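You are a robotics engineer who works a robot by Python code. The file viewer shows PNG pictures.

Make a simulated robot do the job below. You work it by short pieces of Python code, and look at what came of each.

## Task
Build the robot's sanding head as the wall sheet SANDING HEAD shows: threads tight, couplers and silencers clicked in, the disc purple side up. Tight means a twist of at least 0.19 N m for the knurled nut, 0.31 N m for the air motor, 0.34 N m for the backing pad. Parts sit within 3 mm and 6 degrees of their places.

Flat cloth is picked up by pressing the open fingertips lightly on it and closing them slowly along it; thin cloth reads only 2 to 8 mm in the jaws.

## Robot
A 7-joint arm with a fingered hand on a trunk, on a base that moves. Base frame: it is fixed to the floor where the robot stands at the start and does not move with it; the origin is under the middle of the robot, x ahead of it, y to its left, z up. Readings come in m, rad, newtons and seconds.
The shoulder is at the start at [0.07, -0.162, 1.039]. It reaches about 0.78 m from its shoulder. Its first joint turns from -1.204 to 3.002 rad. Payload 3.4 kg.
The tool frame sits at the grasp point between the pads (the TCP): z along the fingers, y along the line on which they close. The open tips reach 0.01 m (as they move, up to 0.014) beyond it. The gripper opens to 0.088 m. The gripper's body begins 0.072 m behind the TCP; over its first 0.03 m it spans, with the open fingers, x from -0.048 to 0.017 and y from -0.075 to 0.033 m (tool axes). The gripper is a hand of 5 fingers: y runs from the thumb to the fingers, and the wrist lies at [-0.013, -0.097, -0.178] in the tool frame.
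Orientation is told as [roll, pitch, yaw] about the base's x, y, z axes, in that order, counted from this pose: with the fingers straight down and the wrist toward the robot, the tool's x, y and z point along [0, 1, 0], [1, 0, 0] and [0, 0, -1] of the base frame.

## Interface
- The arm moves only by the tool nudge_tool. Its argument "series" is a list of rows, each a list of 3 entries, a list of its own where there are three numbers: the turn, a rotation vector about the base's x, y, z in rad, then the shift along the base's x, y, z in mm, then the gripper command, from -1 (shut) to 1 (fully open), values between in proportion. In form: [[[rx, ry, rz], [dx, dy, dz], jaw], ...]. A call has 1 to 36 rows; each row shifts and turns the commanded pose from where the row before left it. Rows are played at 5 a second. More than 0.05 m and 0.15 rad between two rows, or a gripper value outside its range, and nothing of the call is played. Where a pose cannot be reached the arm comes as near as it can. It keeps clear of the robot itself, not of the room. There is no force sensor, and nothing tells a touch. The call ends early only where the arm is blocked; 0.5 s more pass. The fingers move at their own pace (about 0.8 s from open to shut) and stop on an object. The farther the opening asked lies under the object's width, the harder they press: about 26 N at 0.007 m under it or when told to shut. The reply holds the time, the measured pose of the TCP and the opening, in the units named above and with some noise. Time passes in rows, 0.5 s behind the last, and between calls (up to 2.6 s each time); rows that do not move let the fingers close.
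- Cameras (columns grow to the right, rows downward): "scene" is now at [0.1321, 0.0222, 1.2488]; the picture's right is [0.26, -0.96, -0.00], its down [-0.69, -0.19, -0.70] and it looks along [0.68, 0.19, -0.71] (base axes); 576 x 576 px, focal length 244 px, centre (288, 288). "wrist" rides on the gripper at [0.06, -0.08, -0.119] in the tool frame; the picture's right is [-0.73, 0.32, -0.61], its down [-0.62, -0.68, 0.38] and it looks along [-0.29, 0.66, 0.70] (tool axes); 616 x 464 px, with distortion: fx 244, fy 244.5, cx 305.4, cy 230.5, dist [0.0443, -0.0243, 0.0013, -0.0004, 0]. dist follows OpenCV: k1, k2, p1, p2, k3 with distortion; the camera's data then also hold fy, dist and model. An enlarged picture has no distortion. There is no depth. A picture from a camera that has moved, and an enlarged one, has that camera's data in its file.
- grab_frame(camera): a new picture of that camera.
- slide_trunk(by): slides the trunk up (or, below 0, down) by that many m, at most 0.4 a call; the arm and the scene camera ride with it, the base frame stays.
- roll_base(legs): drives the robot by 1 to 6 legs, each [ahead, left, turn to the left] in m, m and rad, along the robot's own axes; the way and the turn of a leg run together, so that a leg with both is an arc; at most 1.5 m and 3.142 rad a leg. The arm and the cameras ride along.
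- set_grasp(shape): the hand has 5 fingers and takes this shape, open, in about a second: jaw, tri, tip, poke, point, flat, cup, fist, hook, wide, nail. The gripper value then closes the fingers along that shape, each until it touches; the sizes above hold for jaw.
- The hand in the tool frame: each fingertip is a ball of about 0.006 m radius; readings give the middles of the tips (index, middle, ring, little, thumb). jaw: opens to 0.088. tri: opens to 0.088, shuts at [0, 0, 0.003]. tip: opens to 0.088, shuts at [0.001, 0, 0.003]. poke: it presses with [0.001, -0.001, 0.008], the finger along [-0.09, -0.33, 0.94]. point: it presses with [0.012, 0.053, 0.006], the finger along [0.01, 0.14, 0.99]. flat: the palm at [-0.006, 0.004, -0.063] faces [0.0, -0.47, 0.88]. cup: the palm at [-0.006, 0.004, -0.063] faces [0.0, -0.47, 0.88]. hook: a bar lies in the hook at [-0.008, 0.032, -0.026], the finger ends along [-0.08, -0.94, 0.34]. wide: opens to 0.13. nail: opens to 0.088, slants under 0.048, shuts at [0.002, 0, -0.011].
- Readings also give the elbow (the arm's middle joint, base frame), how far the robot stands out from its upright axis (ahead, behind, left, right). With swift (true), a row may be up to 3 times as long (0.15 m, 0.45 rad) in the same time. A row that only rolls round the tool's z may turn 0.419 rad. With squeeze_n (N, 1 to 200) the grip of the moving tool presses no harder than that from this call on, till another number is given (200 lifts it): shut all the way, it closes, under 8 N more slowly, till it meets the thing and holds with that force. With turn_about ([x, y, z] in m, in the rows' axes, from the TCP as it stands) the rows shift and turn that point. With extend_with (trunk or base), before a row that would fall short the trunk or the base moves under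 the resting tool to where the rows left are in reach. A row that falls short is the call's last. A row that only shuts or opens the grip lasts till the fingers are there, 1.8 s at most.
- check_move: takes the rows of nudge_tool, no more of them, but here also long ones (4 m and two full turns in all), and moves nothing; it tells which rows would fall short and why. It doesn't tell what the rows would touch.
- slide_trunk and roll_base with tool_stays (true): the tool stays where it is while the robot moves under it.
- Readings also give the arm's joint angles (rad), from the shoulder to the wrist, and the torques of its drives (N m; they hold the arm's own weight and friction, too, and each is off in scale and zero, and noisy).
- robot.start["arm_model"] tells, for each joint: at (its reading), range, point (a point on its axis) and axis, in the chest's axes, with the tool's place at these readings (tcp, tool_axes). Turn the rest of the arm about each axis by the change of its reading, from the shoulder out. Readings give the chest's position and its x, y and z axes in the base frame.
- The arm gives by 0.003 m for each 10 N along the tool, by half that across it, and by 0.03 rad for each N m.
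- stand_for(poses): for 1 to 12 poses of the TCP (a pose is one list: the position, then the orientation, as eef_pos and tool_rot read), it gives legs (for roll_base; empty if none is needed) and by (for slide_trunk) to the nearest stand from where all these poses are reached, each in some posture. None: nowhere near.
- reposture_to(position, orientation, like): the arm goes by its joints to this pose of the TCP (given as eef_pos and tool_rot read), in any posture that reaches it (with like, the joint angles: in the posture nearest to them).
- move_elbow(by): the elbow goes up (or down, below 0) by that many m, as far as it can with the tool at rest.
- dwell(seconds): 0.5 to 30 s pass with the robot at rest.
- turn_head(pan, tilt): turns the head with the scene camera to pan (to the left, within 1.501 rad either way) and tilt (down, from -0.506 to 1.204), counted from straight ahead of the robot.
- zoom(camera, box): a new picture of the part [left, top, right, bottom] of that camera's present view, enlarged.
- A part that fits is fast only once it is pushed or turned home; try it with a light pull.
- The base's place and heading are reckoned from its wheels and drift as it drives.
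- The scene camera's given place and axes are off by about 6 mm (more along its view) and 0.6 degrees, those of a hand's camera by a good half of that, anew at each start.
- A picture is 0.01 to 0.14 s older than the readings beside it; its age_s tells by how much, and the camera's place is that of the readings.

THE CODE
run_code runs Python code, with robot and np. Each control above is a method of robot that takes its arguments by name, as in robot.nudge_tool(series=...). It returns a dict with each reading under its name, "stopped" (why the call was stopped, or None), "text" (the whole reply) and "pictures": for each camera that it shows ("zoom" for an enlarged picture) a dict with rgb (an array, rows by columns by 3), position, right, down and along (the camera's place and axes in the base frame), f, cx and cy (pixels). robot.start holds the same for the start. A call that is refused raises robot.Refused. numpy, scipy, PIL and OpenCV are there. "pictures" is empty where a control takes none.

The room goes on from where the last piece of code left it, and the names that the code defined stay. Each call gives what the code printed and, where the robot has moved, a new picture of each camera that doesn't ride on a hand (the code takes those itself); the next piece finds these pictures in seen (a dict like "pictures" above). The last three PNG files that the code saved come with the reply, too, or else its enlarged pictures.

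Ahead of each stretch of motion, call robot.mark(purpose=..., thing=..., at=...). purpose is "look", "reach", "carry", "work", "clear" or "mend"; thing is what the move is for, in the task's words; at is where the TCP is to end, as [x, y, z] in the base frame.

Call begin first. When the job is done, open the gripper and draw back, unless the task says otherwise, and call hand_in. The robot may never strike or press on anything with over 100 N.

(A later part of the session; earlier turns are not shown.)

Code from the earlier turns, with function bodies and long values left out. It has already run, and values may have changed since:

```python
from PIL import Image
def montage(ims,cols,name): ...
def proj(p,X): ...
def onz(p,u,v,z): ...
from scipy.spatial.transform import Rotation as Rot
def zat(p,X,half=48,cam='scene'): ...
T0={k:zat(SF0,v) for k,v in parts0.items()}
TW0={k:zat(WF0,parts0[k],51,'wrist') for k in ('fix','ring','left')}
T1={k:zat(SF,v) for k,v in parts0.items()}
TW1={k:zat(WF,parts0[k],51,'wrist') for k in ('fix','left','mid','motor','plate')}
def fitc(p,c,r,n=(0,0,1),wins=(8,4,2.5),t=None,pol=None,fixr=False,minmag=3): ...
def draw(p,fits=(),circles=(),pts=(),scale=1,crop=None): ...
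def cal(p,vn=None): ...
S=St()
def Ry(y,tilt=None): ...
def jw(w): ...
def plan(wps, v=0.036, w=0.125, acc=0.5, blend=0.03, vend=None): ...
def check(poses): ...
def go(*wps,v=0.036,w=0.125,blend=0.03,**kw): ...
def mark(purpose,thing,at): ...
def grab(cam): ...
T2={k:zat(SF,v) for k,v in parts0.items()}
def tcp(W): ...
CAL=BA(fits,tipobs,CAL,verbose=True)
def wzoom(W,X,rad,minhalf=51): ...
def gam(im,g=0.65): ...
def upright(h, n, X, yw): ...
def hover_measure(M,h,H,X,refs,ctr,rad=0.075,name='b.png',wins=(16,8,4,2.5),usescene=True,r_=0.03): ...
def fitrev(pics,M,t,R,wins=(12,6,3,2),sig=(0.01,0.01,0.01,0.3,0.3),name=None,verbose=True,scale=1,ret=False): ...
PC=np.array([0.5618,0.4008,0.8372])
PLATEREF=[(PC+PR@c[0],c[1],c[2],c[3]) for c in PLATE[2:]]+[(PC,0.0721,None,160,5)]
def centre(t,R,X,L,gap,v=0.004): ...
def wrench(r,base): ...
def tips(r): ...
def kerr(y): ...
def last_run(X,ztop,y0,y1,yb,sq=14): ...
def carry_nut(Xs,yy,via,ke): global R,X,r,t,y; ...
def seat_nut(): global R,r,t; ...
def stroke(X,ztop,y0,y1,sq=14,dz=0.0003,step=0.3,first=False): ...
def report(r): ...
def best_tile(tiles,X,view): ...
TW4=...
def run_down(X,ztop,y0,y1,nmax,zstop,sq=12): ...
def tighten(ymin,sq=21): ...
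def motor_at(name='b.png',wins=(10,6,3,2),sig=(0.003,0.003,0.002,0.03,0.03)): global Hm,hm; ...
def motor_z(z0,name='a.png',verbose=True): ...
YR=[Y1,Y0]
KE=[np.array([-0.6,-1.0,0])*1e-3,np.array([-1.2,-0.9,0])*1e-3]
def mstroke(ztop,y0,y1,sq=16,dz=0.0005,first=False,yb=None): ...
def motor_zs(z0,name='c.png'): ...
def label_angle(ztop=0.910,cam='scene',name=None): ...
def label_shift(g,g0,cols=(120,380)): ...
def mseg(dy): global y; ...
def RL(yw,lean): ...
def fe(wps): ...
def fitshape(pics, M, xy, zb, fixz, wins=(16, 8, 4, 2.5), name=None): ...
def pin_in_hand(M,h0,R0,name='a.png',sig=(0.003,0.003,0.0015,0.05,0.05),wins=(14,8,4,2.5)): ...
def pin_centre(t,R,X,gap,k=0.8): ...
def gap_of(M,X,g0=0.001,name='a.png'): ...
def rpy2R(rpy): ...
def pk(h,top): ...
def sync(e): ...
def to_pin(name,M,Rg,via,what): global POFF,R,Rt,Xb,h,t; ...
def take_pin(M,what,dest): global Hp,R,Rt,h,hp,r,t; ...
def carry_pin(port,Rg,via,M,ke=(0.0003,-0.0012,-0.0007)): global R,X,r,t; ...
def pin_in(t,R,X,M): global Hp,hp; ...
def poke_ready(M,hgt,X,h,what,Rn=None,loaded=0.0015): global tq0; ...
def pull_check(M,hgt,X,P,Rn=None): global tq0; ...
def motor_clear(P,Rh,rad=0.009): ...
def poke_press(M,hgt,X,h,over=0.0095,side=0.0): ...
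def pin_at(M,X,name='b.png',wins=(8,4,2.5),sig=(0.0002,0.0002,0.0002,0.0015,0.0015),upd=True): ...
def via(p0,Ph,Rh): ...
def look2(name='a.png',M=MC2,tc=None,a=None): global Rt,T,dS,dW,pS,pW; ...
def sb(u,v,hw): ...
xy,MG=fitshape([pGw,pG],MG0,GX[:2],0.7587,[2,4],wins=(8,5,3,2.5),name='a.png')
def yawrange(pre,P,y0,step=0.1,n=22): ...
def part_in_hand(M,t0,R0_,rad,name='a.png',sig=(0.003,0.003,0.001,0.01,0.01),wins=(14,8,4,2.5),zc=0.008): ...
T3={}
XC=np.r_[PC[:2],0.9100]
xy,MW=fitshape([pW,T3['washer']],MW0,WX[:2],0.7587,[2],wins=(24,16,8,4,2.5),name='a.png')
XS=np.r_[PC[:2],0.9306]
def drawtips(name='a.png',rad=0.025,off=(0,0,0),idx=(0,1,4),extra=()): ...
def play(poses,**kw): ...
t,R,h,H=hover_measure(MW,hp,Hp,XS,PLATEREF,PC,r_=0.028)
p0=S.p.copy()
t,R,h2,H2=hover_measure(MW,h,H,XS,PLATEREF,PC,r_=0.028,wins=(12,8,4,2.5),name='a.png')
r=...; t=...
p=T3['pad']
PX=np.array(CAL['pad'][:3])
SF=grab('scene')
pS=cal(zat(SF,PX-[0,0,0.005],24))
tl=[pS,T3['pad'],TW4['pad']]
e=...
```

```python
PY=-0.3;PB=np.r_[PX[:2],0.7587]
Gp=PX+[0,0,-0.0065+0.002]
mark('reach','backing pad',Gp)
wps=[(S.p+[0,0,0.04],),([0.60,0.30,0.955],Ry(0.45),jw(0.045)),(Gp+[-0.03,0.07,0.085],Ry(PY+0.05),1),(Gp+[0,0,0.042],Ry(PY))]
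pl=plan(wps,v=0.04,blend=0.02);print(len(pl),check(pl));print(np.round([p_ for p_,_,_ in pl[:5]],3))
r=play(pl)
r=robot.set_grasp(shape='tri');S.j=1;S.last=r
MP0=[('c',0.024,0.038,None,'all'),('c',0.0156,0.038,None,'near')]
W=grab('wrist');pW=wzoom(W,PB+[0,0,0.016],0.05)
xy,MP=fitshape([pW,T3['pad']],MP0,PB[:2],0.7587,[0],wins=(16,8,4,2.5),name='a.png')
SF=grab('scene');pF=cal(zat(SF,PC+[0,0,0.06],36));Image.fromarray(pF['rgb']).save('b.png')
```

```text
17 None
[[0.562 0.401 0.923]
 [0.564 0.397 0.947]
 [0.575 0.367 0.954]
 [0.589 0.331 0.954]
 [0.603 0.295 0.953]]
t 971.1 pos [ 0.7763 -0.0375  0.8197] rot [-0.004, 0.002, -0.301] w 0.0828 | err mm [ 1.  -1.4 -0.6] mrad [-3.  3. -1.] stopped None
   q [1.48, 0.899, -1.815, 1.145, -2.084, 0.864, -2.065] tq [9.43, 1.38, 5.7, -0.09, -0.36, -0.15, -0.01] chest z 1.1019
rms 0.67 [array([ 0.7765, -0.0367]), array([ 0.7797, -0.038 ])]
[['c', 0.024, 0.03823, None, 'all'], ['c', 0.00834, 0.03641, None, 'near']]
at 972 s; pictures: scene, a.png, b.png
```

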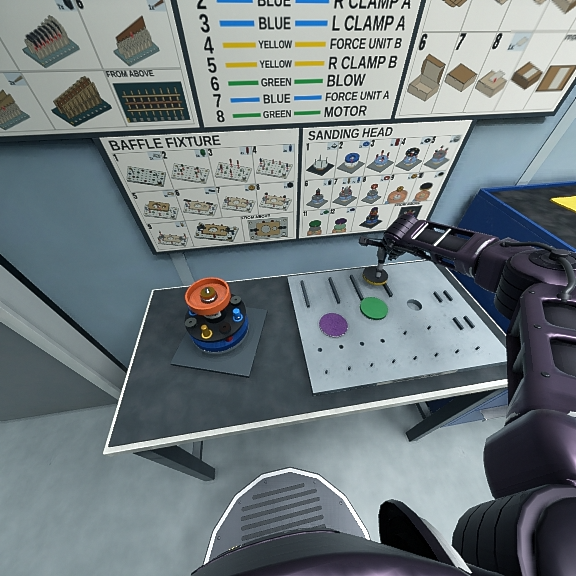

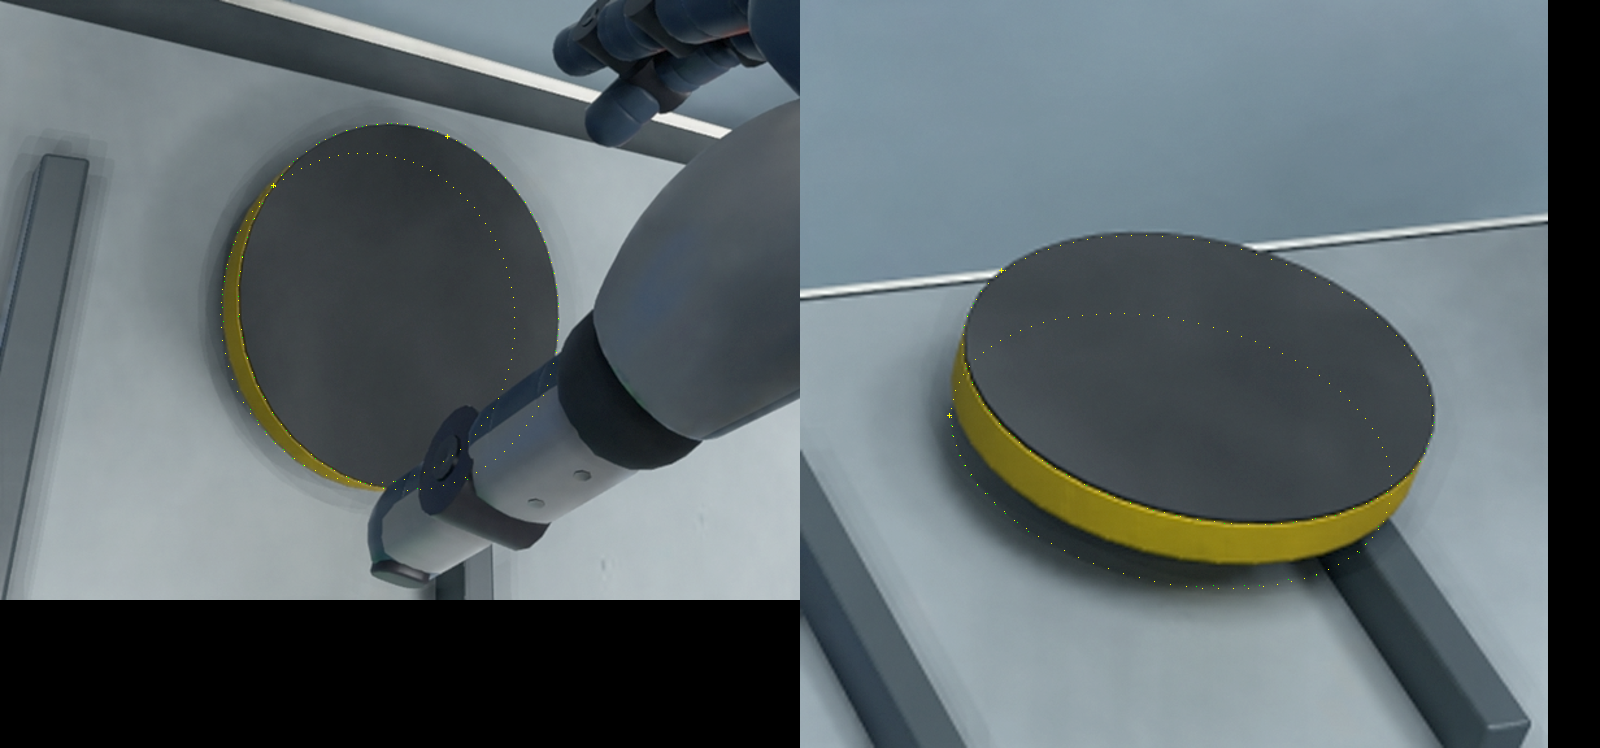

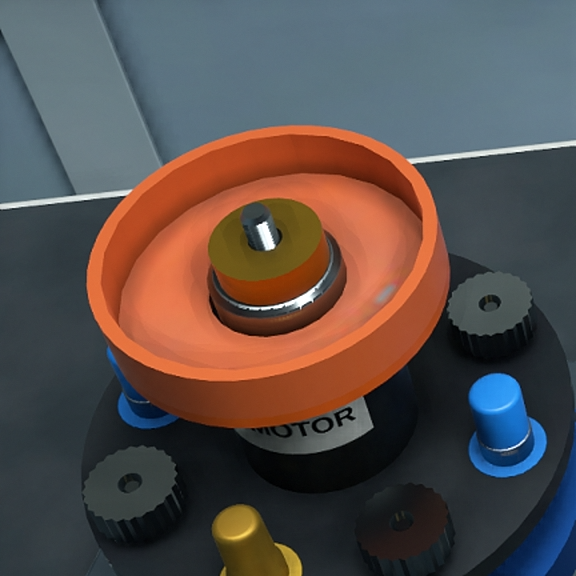

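```python
YEL=(-1,-1,2)
MP0=[('c',0.024,0.0381,None,'all'),('c',0.0156,0.0381,YEL,'near')]
xy,MPf=fitshape([pW,T3['pad'],pS],MP0,[0.7775,-0.037],0.7587,[0],wins=(10,6,4,2.5),name='a.png')
```

```text
rms 0.45 [array([ 0.7765, -0.0366]), array([ 0.7797, -0.0381]), array([ 0.7752, -0.036 ])]
[['c', 0.024, 0.03823, None, 'all'], ['c', 0.01539, 0.03814, (-1, -1, 2), 'near']]
at 972 s; pictures: a.png
```

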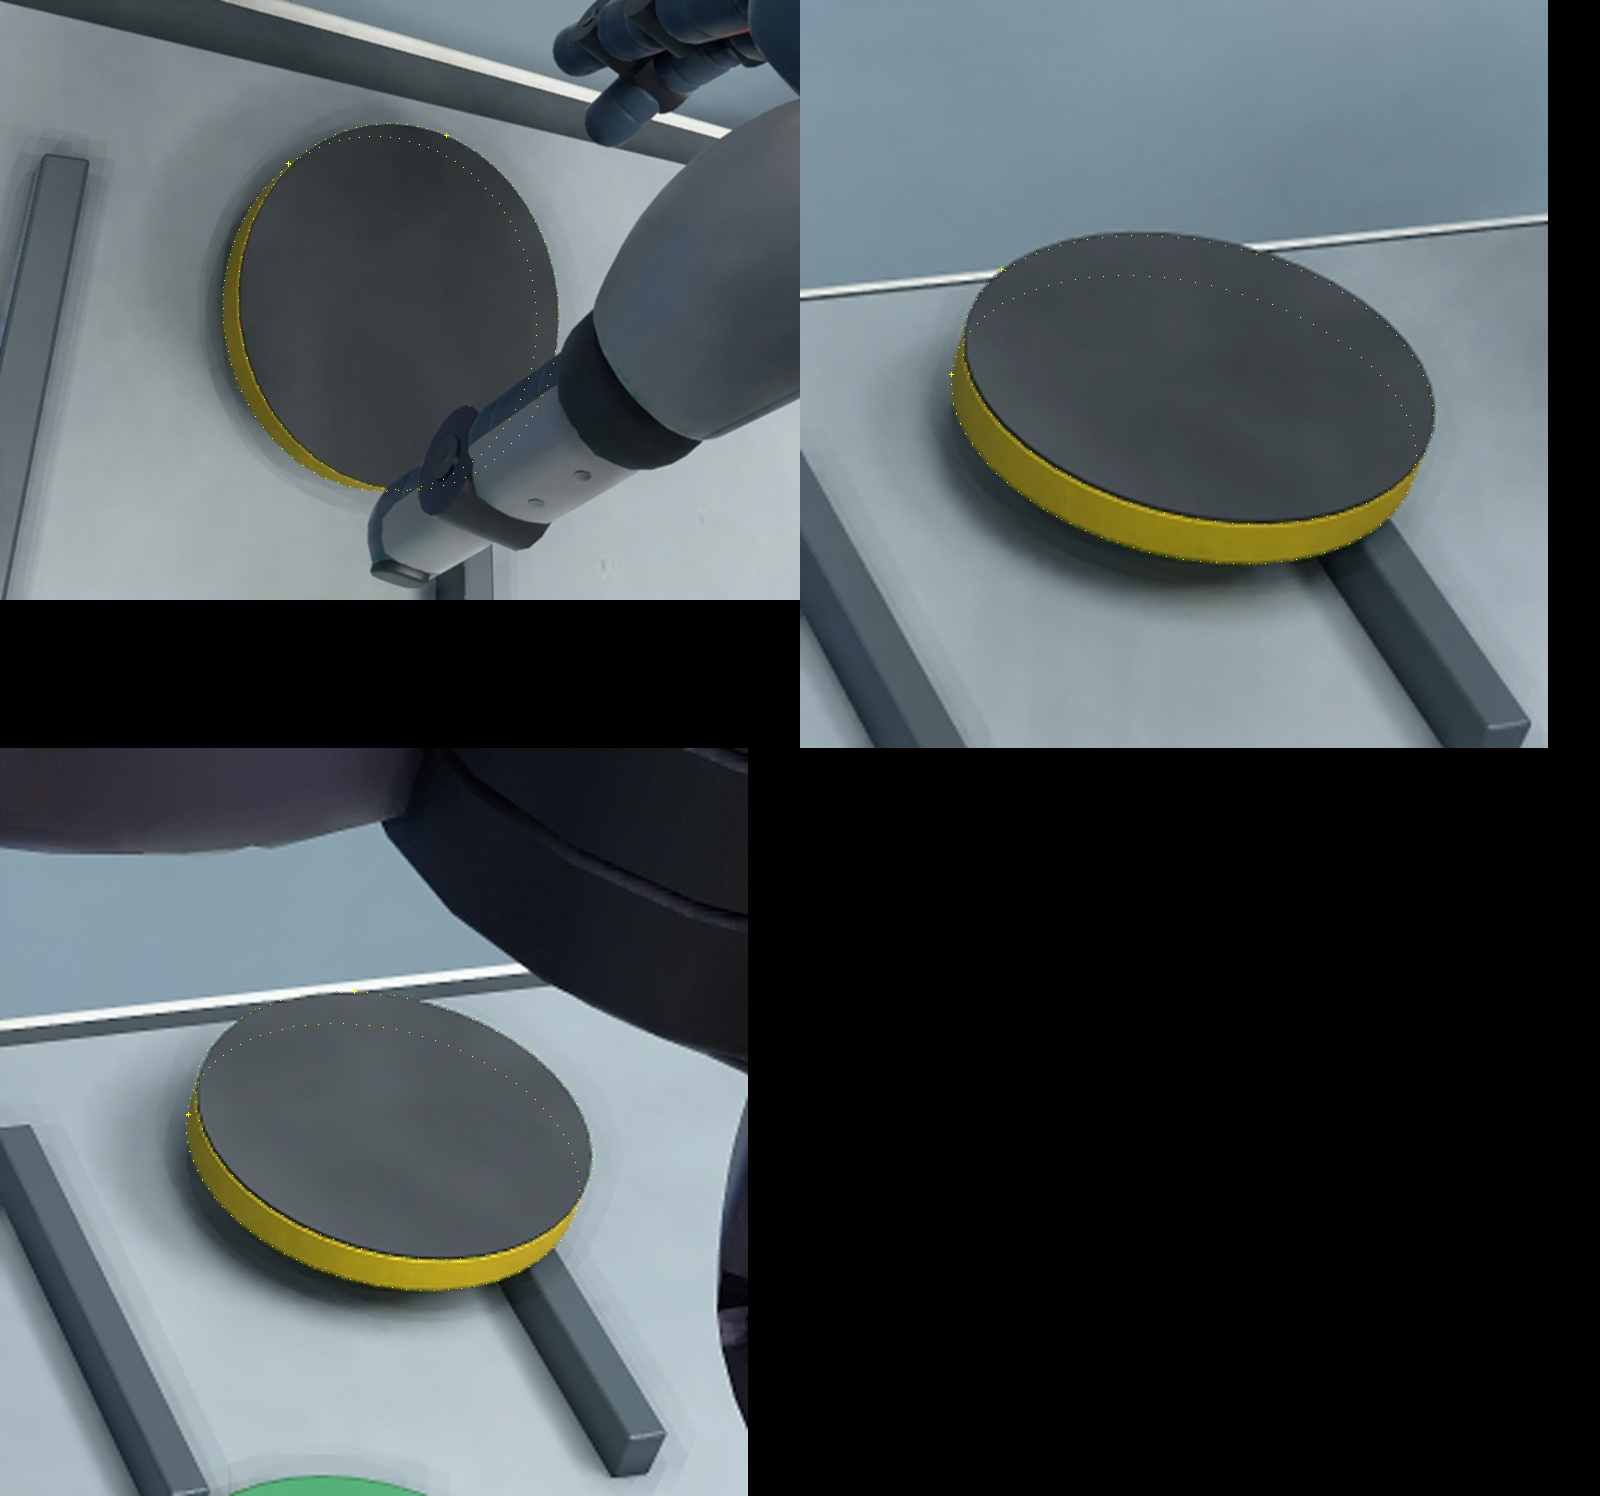

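```python
MP=[('c',0.0,0.0381,None,'all'),('c',-0.0086,0.0381,YEL,'near')]
t,R,h,Rt=part_in_hand(MP,np.array([0.7765,-0.0366,0.783]),np.eye(3),0.05,zc=-0.004,sig=(0.003,0.003,0.002,0.01,0.01),wins=(8,4,2.5))
POF=np.array([0.0,-0.0005,-0.004]);P=S.p+Rt@(h-POF)
r=go((P+[0,0,0.012],),(P,),v=0.011,blend=0.003)
t,R,h,Rt=part_in_hand(MP,t,np.eye(3),0.058,zc=-0.004,sig=(0.003,0.003,0.002,0.01,0.01),wins=(10,6,4,2.5))
```

```text
fit t [ 0.7765 -0.0365  0.7828] axis deg [-0.21  0.09 57.3 ] rms 0.26 n 85 / 85
in hand [ 0.6 -2.7 37.1] tips [[7.0, 48.6, 2.1], [-7.9, 45.4, 3.2], [-20.8, -5.9, -46.4], [0.1, -49.3, 1.4]] 0.0836
t 973.7 pos [ 0.7757 -0.0363  0.7775] rot [-0.004, 0.002, -0.301] w 0.0861 | err mm [ 2.4 -1.3 -1.8] mrad [-3.  3. -1.] stopped None
   q [1.393, 0.862, -1.822, 1.086, -2.122, 0.78, -2.019] tq [9.05, 1.21, 5.11, -0.45, -0.39, -0.3, 0.01] chest z 1.1019
  fit t [ 0.7757 -0.036   0.7813] axis deg [-0.7  -0.06 57.29] rms 0.33 n 69 / 69
in hand [ 0.1  0.4 -3.5] tips [[7.0, 48.6, 2.1], [-7.0, 50.0, 3.4], [-20.8, -5.9, -46.4], [0.1, -49.3, 1.4]] 0.0861
at 974 s; pictures: scene, a.png
```

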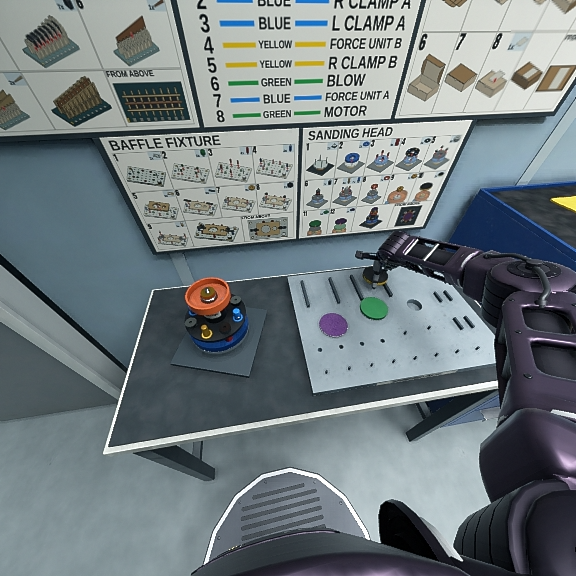

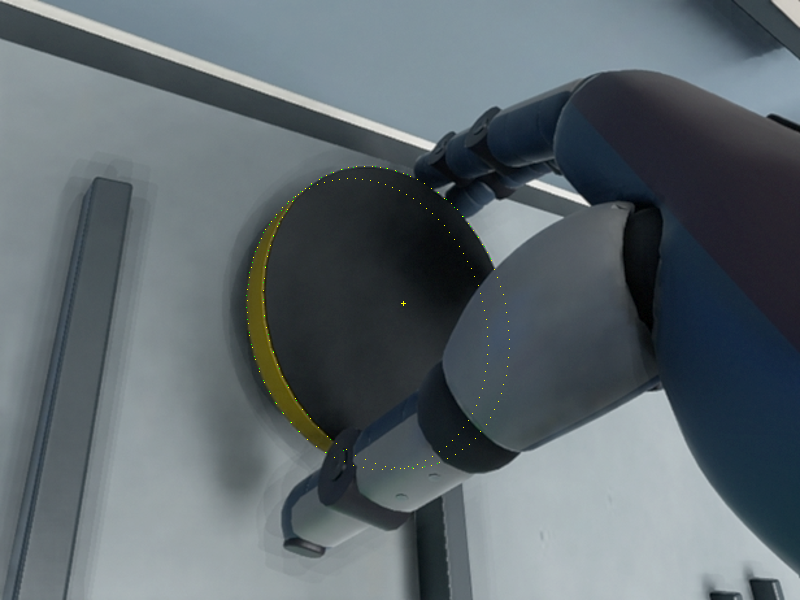

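```python
r=play([(S.p,S.R,-1)]*3,squeeze_n=7)
t,R,h,Rt=part_in_hand(MP,t,np.eye(3),0.058,zc=-0.004,sig=(0.003,0.003,0.002,0.1,0.1),wins=(10,6,4,2.5))
```

```text
t 975.3 pos [ 0.7758 -0.036   0.7773] rot [-0.004, 0.002, -0.301] w 0.0691 | err mm [ 2.5 -1.  -2. ] mrad [-3.  3. -1.] stopped None
   q [1.393, 0.862, -1.822, 1.086, -2.124, 0.782, -2.018] tq [9.35, 1.75, 5.12, -0.62, -0.37, -0.19, -0.01] chest z 1.1019
  fit t [ 0.7755 -0.0346  0.7822] axis deg [-0.04  0.03 57.3 ] rms 0.3 n 65 / 65
in hand [ 1.1 -0.4 -4.5] tips [[6.6, 40.8, 2.9], [-6.9, 40.5, 3.3], [-19.7, -5.6, -49.5], [0.1, -42.5, 2.5]] 0.0691
at 975 s; pictures: scene, a.png
```

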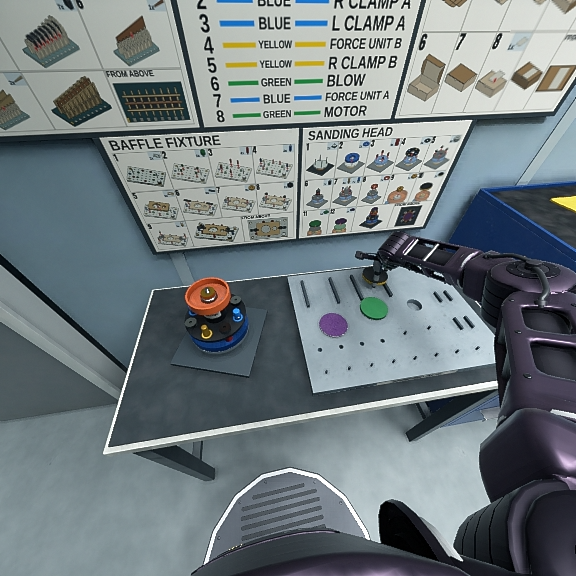

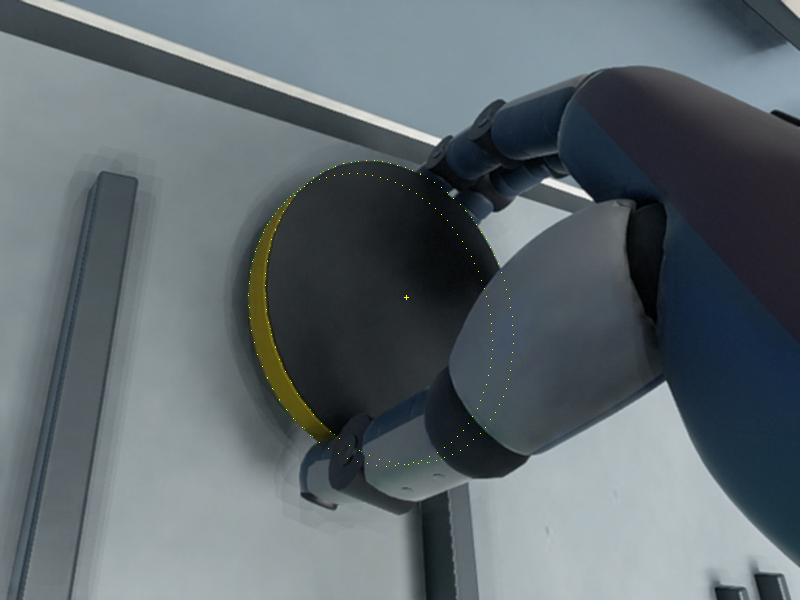

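```python
mark('carry','backing pad',np.r_[PC[:2],0.942])
r=go((S.p+[0,0,0.025],),v=0.007)
t,R,h,Rt=part_in_hand(MP,t+[0,0,0.024],R,0.058,zc=-0.004,sig=(0.003,0.003,0.003,0.15,0.15),wins=(16,10,6,4,2.5));hp,Hp=h,Rt.T@R
```

```text
t 976.8 pos [ 0.7738 -0.0352  0.8037] rot [-0.004, 0.002, -0.301] w 0.0685 | err mm [ 0.5 -0.2 -0.6] mrad [-3.  3. -1.] stopped None
   q [1.443, 0.894, -1.813, 1.141, -2.112, 0.838, -2.033] tq [10.06, 1.81, 5.72, -0.15, -0.34, -0.16, -0.06] chest z 1.1019
  fit t [ 0.7734 -0.034   0.8072] axis deg [ 0.29  0.17 57.29] rms 0.3 n 65 / 65
in hand [ 1.1 -0.7 -4.4] tips [[6.6, 40.8, 2.9], [-6.9, 40.5, 3.3], [-21.5, -5.9, -54.0], [0.1, -42.5, 2.5]] 0.0685
at 977 s; pictures: scene, a.png
```

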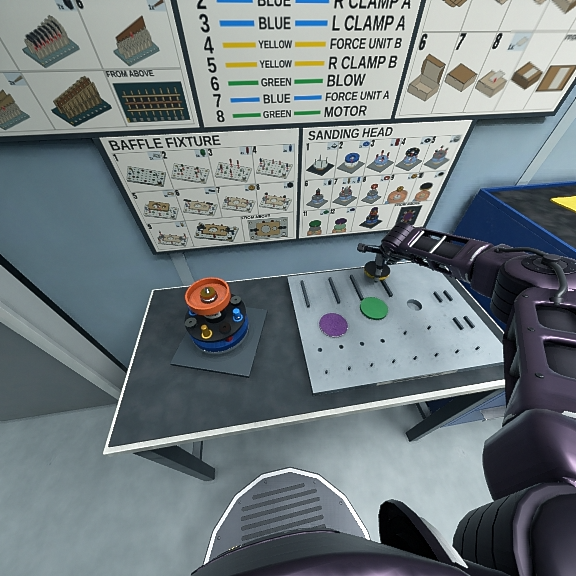

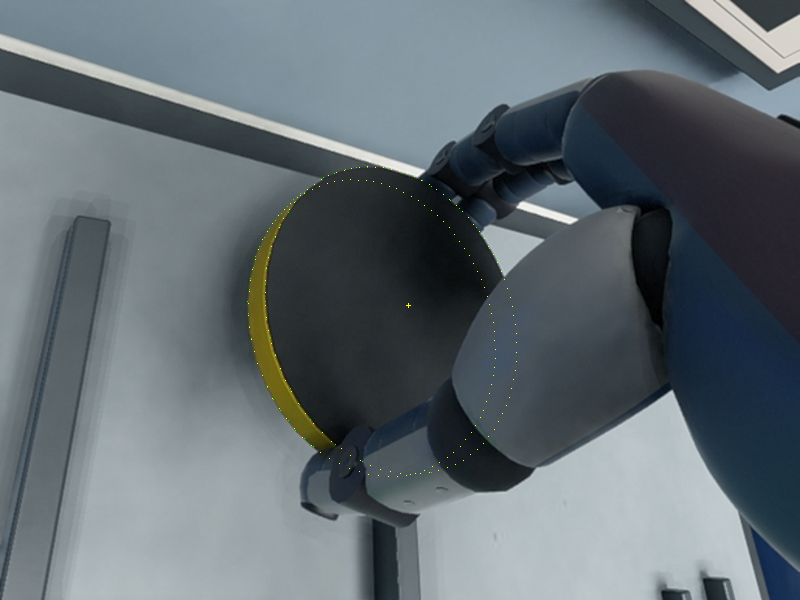

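```python
LP=0.0242
Ph,Rh=upright(hp,Hp[:,2],XS+[0,0,LP+0.006],1.2);Ph=Ph-np.array([0.0008,-0.001,-0.001])
wps=[(S.p+[-0.015,0.03,0.05],Ry(-0.2)),([0.655,0.21,0.96],Ry(0.5)),(Ph+[0.014,-0.045,0.014],Ry(1.08)),(Ph+[0,0,0.007],Rh),(Ph,)]
pl=plan(wps,v=0.025,blend=0.022);print(len(pl),check(pl));print([(round(float(np.linalg.norm((p_+R_@hp)[:2]-PC[:2])),3),round(float((p_+R_@hp)[2]-LP),3)) for p_,R_,_ in pl[-12:]])
r=play(pl)
t,R,h,H=hover_measure(MP,hp,Hp,XS,PLATEREF,PC,r_=0.06,wins=(12,8,4,2.5))
print((t-LP*R[:,2]-XS)*1000,h*1000,tips(r))
```

```text
25 None
[(0.216, 0.938), (0.192, 0.942), (0.168, 0.943), (0.143, 0.945), (0.119, 0.947), (0.095, 0.948), (0.071, 0.95), (0.047, 0.951), (0.024, 0.948), (0.006, 0.946), (0.001, 0.941), (0.001, 0.938)]
t 982.2 pos [0.5637 0.4001 0.958 ] rot [0.009, -0.008, 1.196] w 0.0681 | err mm [ 1.4 -1.9  0.6] mrad [ 8.  6. -4.] stopped None
   q [1.695, 0.374, -1.637, 1.649, -1.686, 0.922, -2.749] tq [9.81, -0.43, 7.22, -0.26, -0.29, -0.56, 0.04] chest z 1.1035
  cam shifts mm: wrist [-1.4  0.1  0.9] scene [-0.7  0.1 -0. ]  true-cmd [ 0.5 -1.5  0.2]
  fit t [0.5587 0.4015 0.9592] axis deg [-1.66  1.31 57.26] rms 0.47 n 64 / 66
  fit t [0.5587 0.4016 0.9592] axis deg [-1.63  1.53 57.25] rms 0.52 n 142 / 144
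[-2.4451  0.1181  4.4   ] [ 4.1639 -0.5567 -1.6232] [[6.6, 40.8, 2.9], [-6.5, 39.2, 3.0], [0.1, -42.5, 2.5]]
at 982 s; pictures: scene, b.png
```

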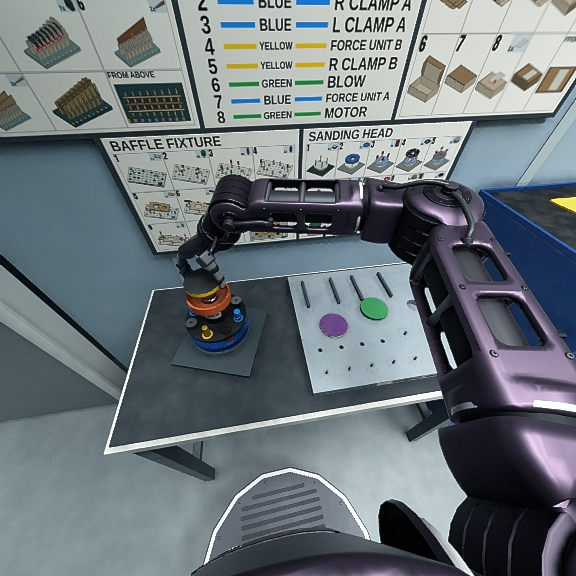

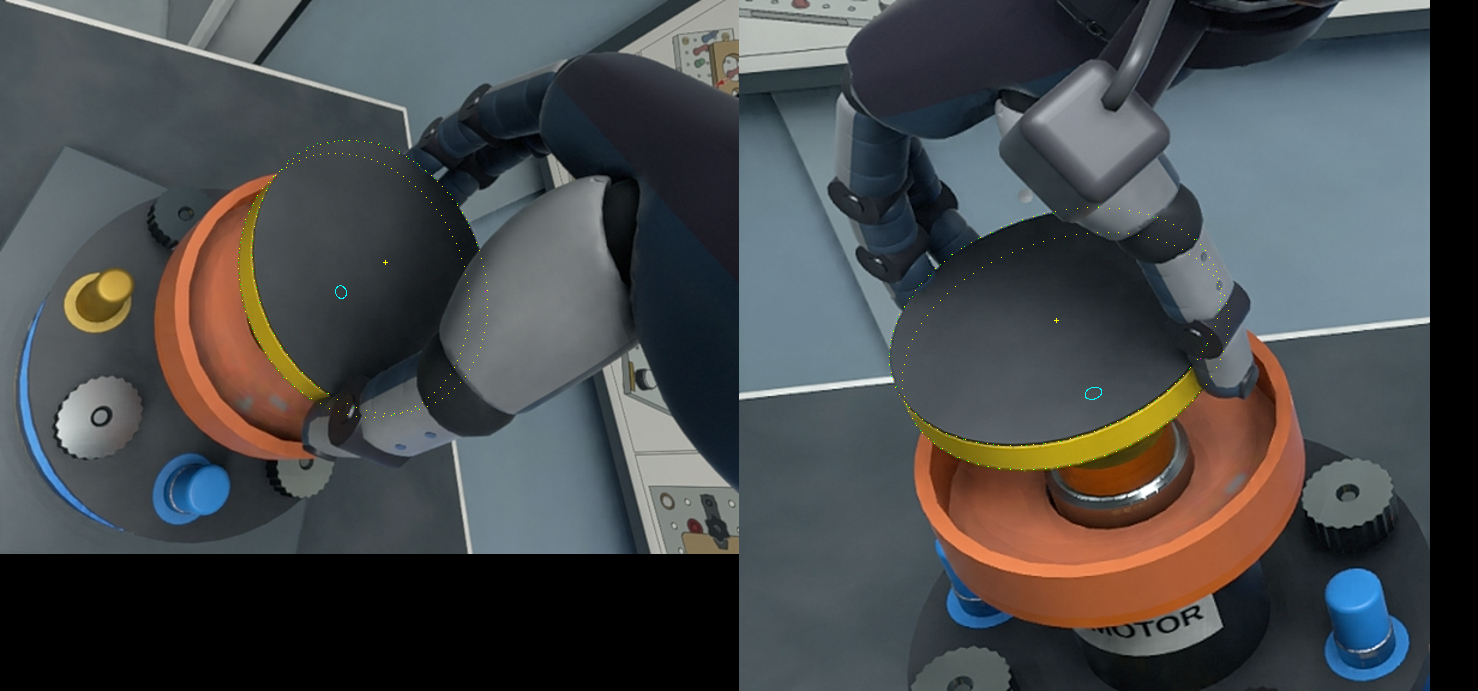

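```python
r=centre(t-0.0003*S.R[:,0]*-1,R,XS,LP,0.002,v=0.004)
t,R,h,H=hover_measure(MP,h,H,XS,PLATEREF,PC,r_=0.06,wins=(12,8,4,2.5))
print((t-LP*R[:,2]-XS)*1000,h*1000,tips(r))
```

```text
t 983.3 pos [0.5666 0.4013 0.9543] rot [0.042, -0.021, 1.194] w 0.0681 | err mm [ 1.   0.1 -0.6] mrad [ 5.  3. -6.] stopped None
   q [1.674, 0.384, -1.625, 1.63, -1.658, 0.904, -2.782] tq [10.08, -0.7, 6.98, -0.46, -0.28, -0.59, 0.03] chest z 1.1035
  cam shifts mm: wrist [-0.1  0.9  0.4] scene [-0.7  0.1 -0. ]  true-cmd [ 0.7 -0.8  0.4]
  fit t [0.5623 0.4012 0.9572] axis deg [-0.14  0.22 57.3 ] rms 0.4 n 64 / 65
  fit t [0.5625 0.4013 0.9567] axis deg [-0.17  0.1  57.3 ] rms 0.46 n 143 / 146
[0.7715 0.4755 1.8946] [ 3.9439 -0.5118 -1.2412] [[6.6, 40.8, 2.9], [-6.5, 39.2, 3.0], [0.1, -42.5, 2.5]]
at 983 s; pictures: scene, b.png
```

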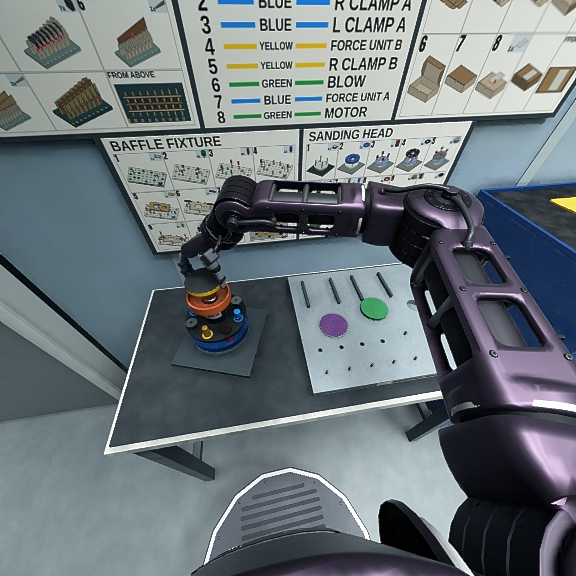

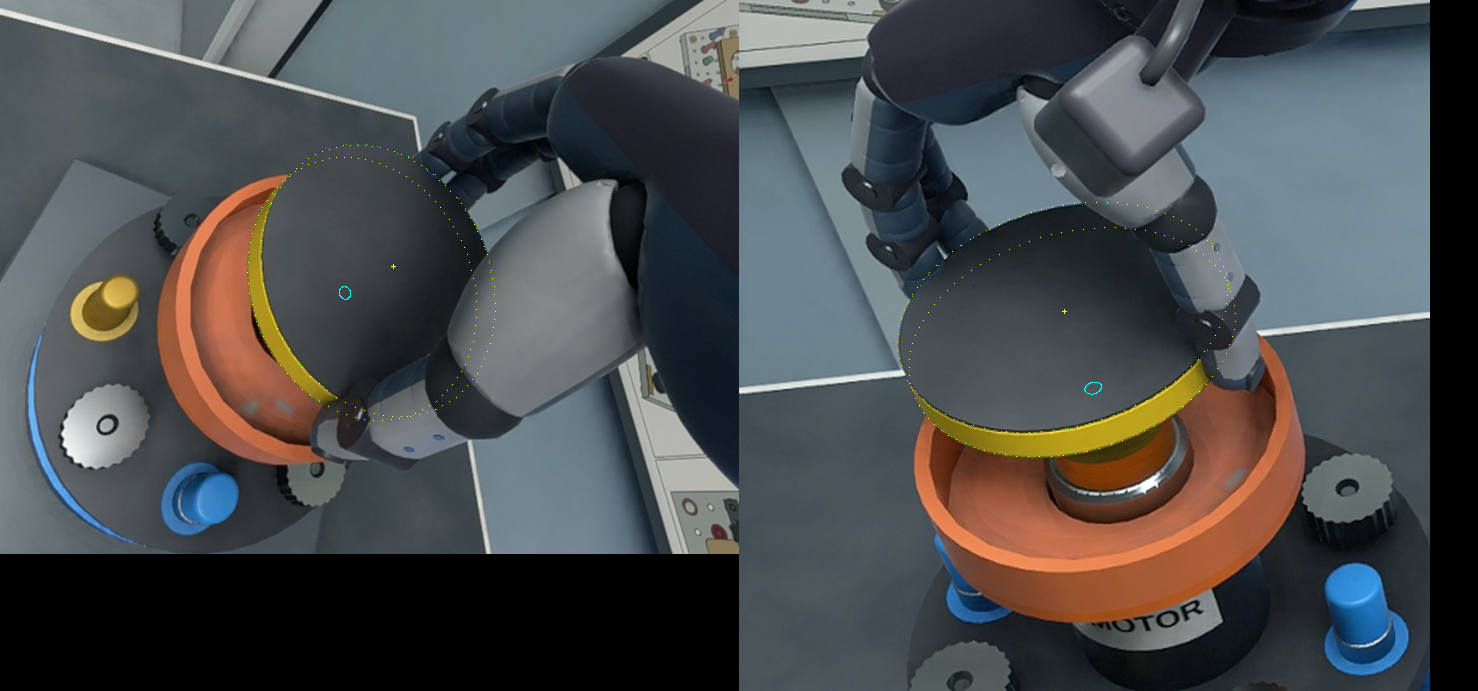

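```python
p0=S.p.copy();tq0=r['joint torques']
r=go((p0+[-0.0008,-0.0005,-0.001],),(p0+[-0.0008,-0.0005,-0.0075],),v=0.003,blend=0.0005)
t,R,h2,H2=hover_measure(MP,h,H,XS,PLATEREF,PC,r_=0.06,wins=(16,12,8,4,2.5))
print((t-LP*R[:,2]-XS)*1000,h2*1000,tips(r),wrench(r,tq0))
```

```text
t 984.6 pos [0.5668 0.3991 0.9506] rot [0.039, -0.024, 1.196] w 0.0679 | err mm [ 2.  -1.6  3.2] mrad [ 7. -0. -4.] stopped None
   q [1.665, 0.387, -1.628, 1.637, -1.672, 0.895, -2.775] tq [8.12, -0.44, 4.56, 0.27, -0.09, 0.04, -0.03] chest z 1.1039
  cam shifts mm: wrist [-1.4  1.   0.7] scene [-0.8  0.1 -0. ]  true-cmd [ 0.3 -1.2  3.6]
  fit t [0.5613 0.4002 0.9541] axis deg [ 0.59 -0.42 57.29] rms 0.47 n 63 / 64
  fit t [0.5613 0.4001 0.9541] axis deg [ 0.61 -0.06 57.29] rms 0.46 n 136 / 139
[-0.7461 -0.6786 -0.7042] [ 3.8913 -0.7995 -2.9943] [[6.6, 40.8, 2.9], [-7.1, 38.0, 2.6], [0.1, -42.5, 2.5]] (array([ 0.2, -1.7,  4.5]), np.float64(-0.02))
at 985 s; pictures: scene, b.png
```

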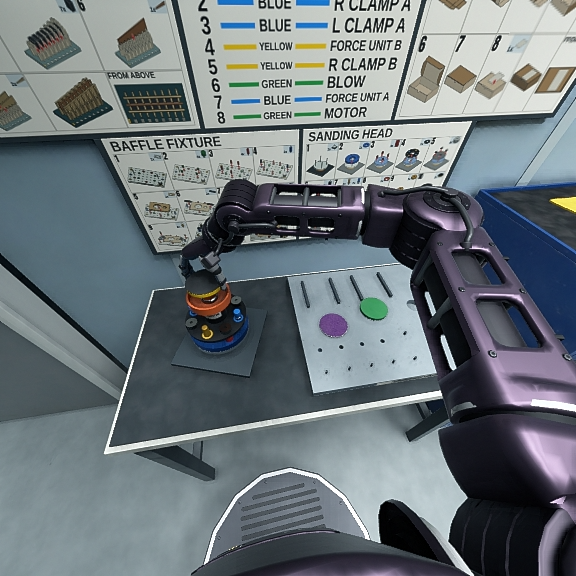

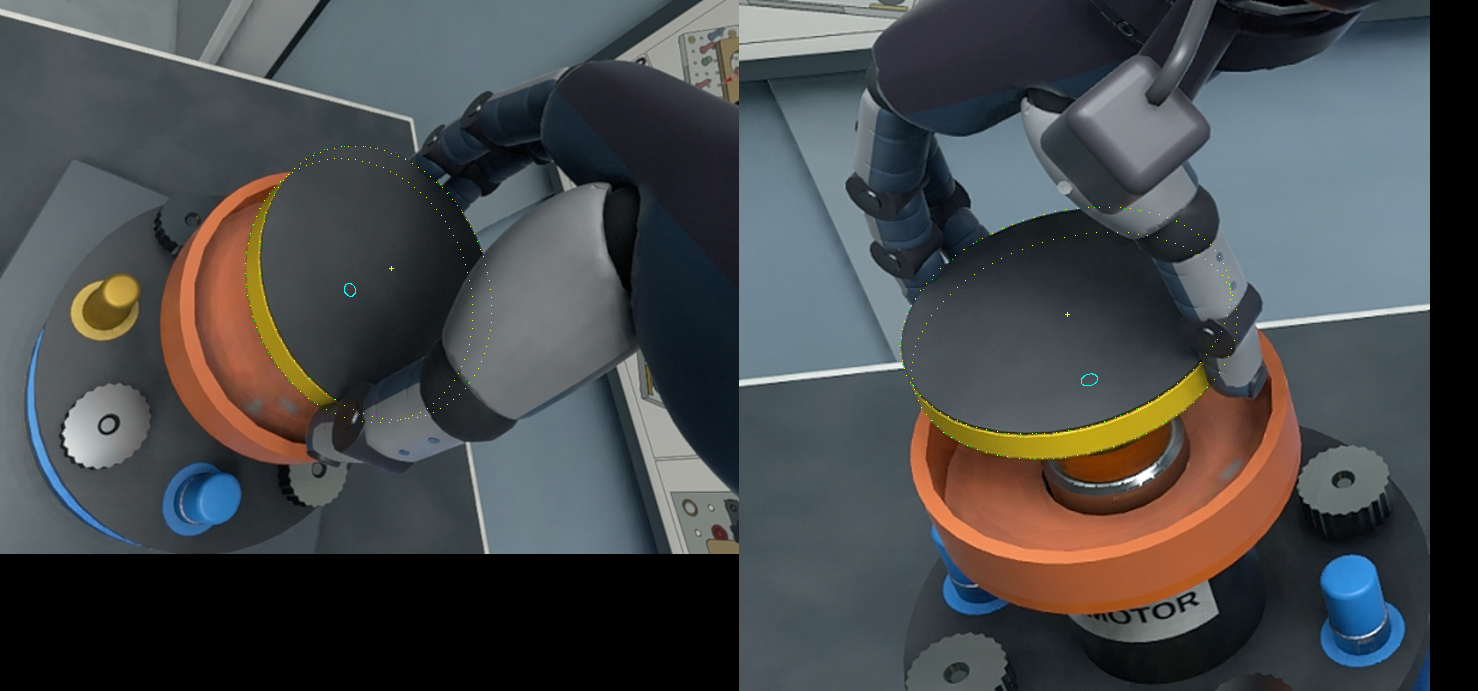

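```python
p0=S.p.copy()
r=play([(p0+[0.0002,0.0002,0.002],S.R,-1),(p0+[0.0006,0.0006,0.002],S.R,-1),(p0+[0.0009,0.0008,0.0015],S.R,-1),(p0+[0.0009,0.0008,0.0005],S.R,-1)])
t,R,h2,H2=hover_measure(MP,h2,H2,XS,PLATEREF,PC,r_=0.06,wins=(16,12,8,4,2.5))
print((t-LP*R[:,2]-XS)*1000,h2*1000,tips(r),wrench(r,tq0))
```

```text
t 985.7 pos [0.5678 0.3994 0.9512] rot [0.041, -0.022, 1.196] w 0.0676 | err mm [ 2.1 -2.1  3.3] mrad [ 6.  2. -4.] stopped None
   q [1.665, 0.386, -1.628, 1.632, -1.669, 0.897, -2.782] tq [8.3, 0.01, 5.09, 0.2, -0.27, -0.17, 0.04] chest z 1.1038
  cam shifts mm: wrist [-1.3 -0.5  0.3] scene [-0.7  0.1 -0. ]  true-cmd [ 0.5 -2.1  3.3]
  fit t [0.5625 0.4001 0.9541] axis deg [ 2.86 -1.53 57.2 ] rms 0.44 n 64 / 69
  fit t [0.5626 0.4001 0.9539] axis deg [ 2.62 -0.8  57.23] rms 0.48 n 136 / 141
[-0.3028 -0.3752 -0.8756] [ 3.7493 -0.6409 -2.5797] [[6.6, 40.8, 2.9], [-7.1, 38.0, 2.6], [0.1, -42.5, 2.5]] (array([-0.4, -0.4,  4. ]), np.float64(0.06))
at 986 s; pictures: scene, b.png
```

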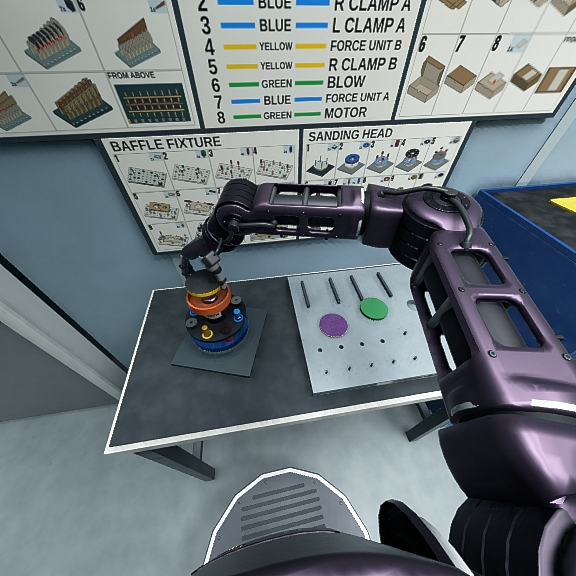

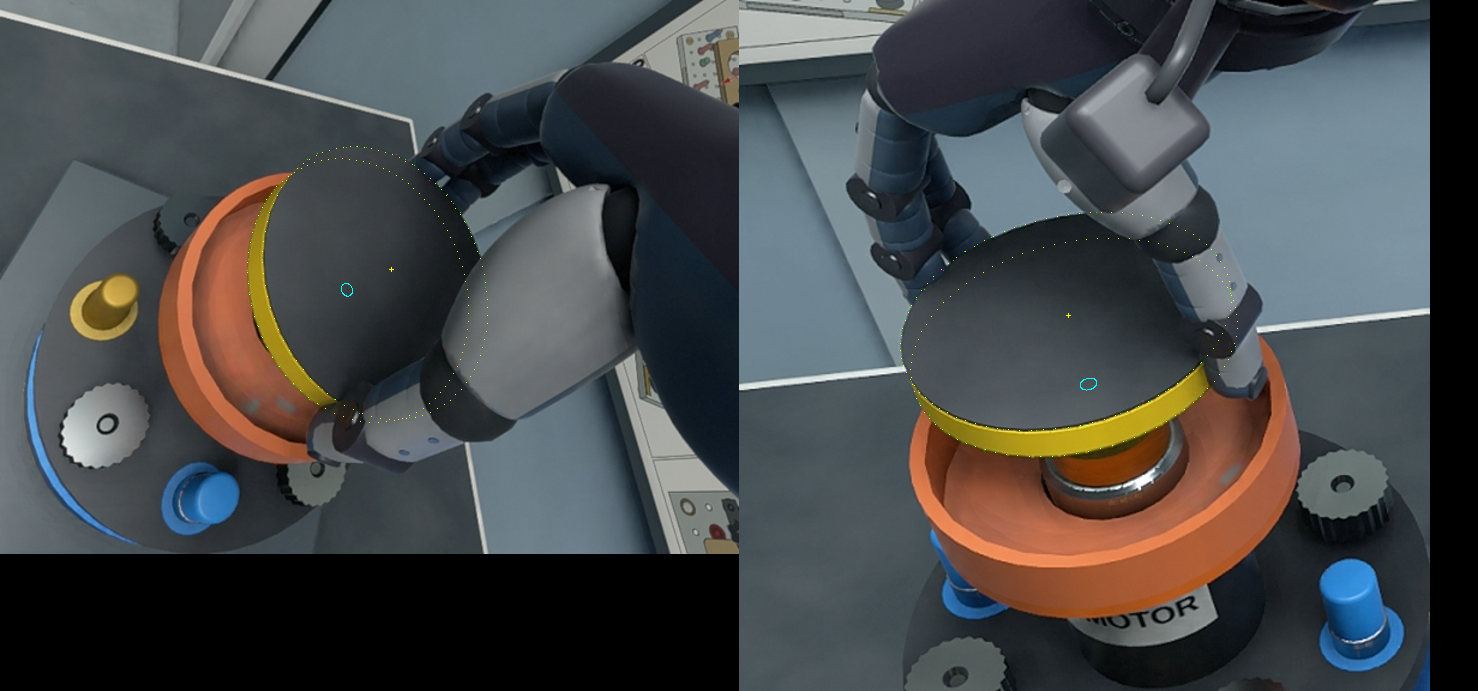

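```python
XGd=np.r_[PC[:2],0.8982]
MGt=[MG[0],MG[1],MG[2]]
tg,Rg_=fitrev([pF],MG[:4],XGd,np.eye(3),wins=(10,6,4,2.5),sig=(0.003,0.003,0.00001,0.0003,0.0003),name='a.png',scale=1.5)
print('guard',(tg-XGd)*1000)
f=fitc(pF,XS+[tg[0]-XGd[0],tg[1]-XGd[1],0],0.003,wins=(6,3,2),fixr=True);print('tip',(f['c']-XS)*1000,f['n'])
tw,Rw=fitrev([pF],MW,XC+[tg[0]-XGd[0],tg[1]-XGd[1],0],np.eye(3),wins=(8,4,2.5),sig=(0.003,0.003,0.00001,0.0003,0.0003));print('washer',(tw-XC)*1000)
f2=fitc(pF,XC+[tg[0]-XGd[0],tg[1]-XGd[1],-0.002],0.018,wins=(5,3,2),fixr=True,t=np.linspace(0,2*np.pi,64));print('collar',(f2['c']-XC)*1000,f2['n'])
c=proj(pF,XC+[0,0,0.008])[0]
gam(draw(pF,[f,f2],circles=[(f['c'],0.003,[0,0,1]),(f2['c'],0.018,[0,0,1]),(np.r_[f2['c'][:2],0.910],0.016,[0,0,1])],scale=4,crop=[c[0]-100,c[1]-100,c[0]+100,c[1]+100]),0.7).save('b.png')
```

```text
fit t [0.5612 0.4004 0.8982] axis deg [ 0.   0.  57.3] rms 0.3 n 206 / 208
guard [-0.6006 -0.3711 -0.0002]
tip [-1.7431 -0.4822  0.    ] 37
  fit t [0.562  0.3999 0.91  ] axis deg [ 0.   0.  57.3] rms 0.5 n 143 / 145
washer [ 0.1858 -0.8851 -0.0001]
collar [ 0.4455 -0.4685 -2.    ] 36
at 986 s; pictures: a.png, b.png
```

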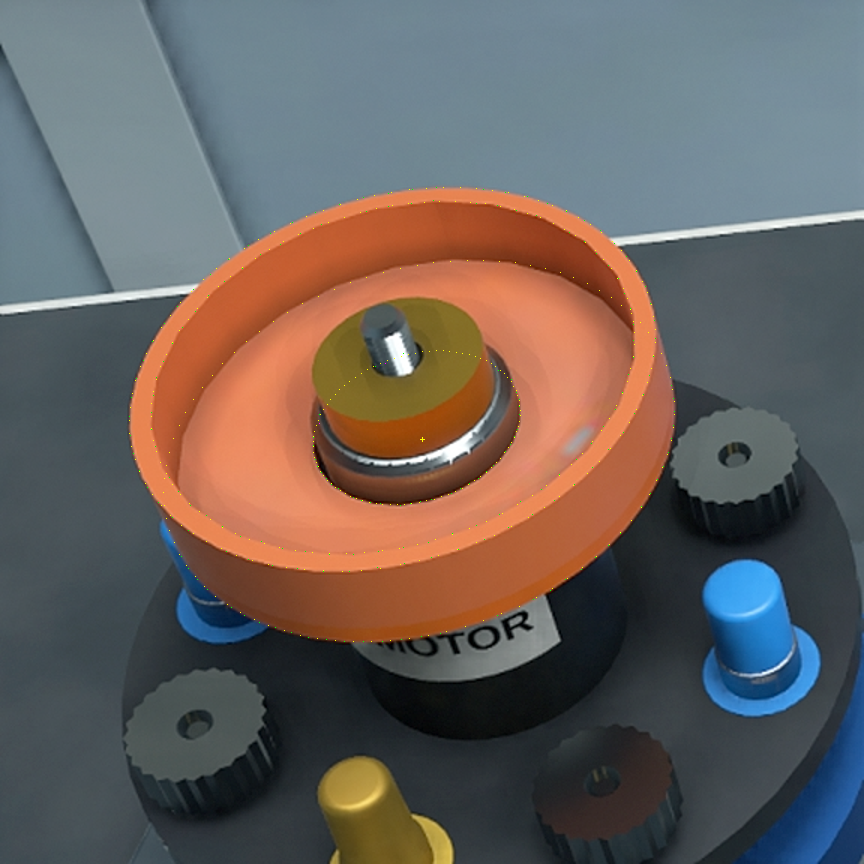

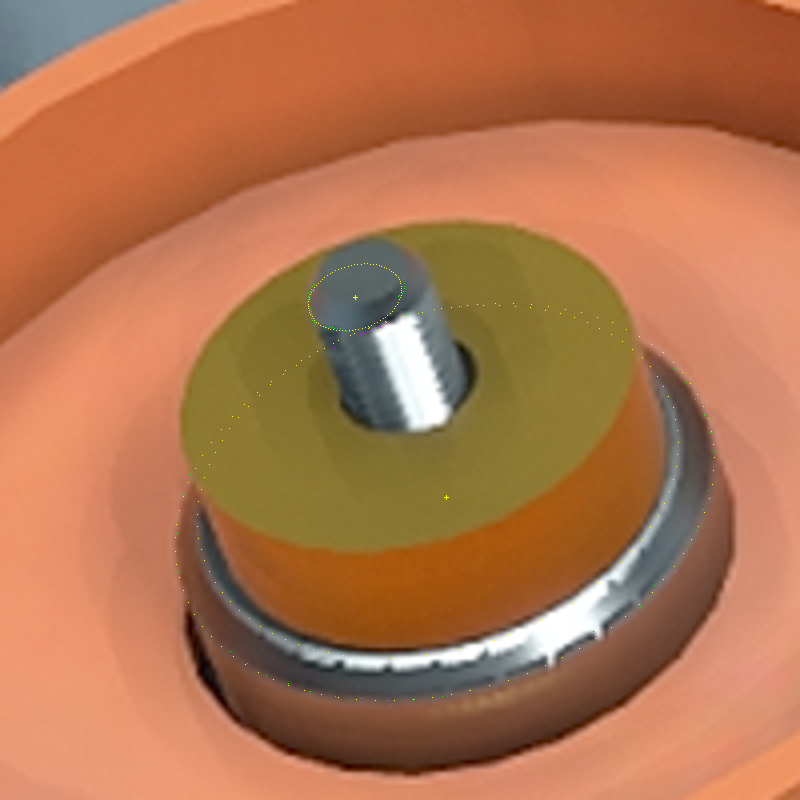

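```python
print(KE,YR,(onz(pF,int(c[0]-100)+367.5/4-.5,int(c[1]-100)+268.5/4-.5,0.9306)-XS)*1000)
mark('work','backing pad',np.r_[PC[:2],0.942])
bh=h2-LP*H2[:,2];Bc=S.p+S.R@bh
Rl=Rot.from_rotvec(0.8*np.cross(R[:,2],[0,0,1])).as_matrix()@S.R
def padrows(Bc,Rl,y0,dys,dzs,j=-1):
    out=[]
    for dy,dz in zip(dys,dzs):
        Rk=Rot.from_rotvec([0,0,dy]).as_matrix()@Rl
        out.append((Bc+[0,0,dz]-Rk@bh-(kerr(y0+dy)-kerr(y0)),Rk,j))
    return out
rows=padrows(Bc,Rl,1.2,[0,-0.06,-0.17,-0.29,-0.41,-0.52,-0.6],[0.002,0.002,0.002,0.0018,0.0016,0.0014,0.0012])
r=play(rows)
t,R,h3,H3=hover_measure(MP,h2,H2,XS,PLATEREF,PC,r_=0.06,wins=(16,12,8,4,2.5))
print((t-LP*R[:,2]-XS)*1000,h3*1000,tips(r),wrench(r,tq0))
```

```text
[array([-0.0006, -0.001 ,  0.    ]), array([-0.0012, -0.0009,  0.    ])] [-0.76, 1.3] [ 0.8964 -0.5547  0.    ]
t 987.6 pos [0.565  0.3987 0.9505] rot [0.0, -0.018, 0.602] w 0.0678 | err mm [ 1.2 -1.   1.3] mrad [-0.  3.  2.] stopped None
   q [1.733, 0.293, -1.695, 1.772, -2.063, 1.199, -1.892] tq [10.18, -0.31, 6.69, -0.64, -0.45, -0.28, -0.04] chest z 1.1049
  cam shifts mm: wrist [-0.4  0.5  0. ] scene [-0.9  0.4 -0. ]  true-cmd [ 0.9 -0.6  0.4]
  fit t [0.5615 0.402  0.9515] axis deg [-1.63  2.41 57.22] rms 0.37 n 63 / 63
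  fit t [0.5615 0.4023 0.9513] axis deg [-1.6   2.72 57.21] rms 0.57 n 145 / 146
[ 0.422   0.3764 -3.4883] [ 4.4172 -0.657  -1.6246] [[6.6, 40.8, 2.9], [-8.2, 38.7, 3.4], [0.1, -42.5, 2.5]] (array([-1.6,  0.2,  0. ]), np.float64(-0.03))
at 988 s; pictures: scene, b.png
```

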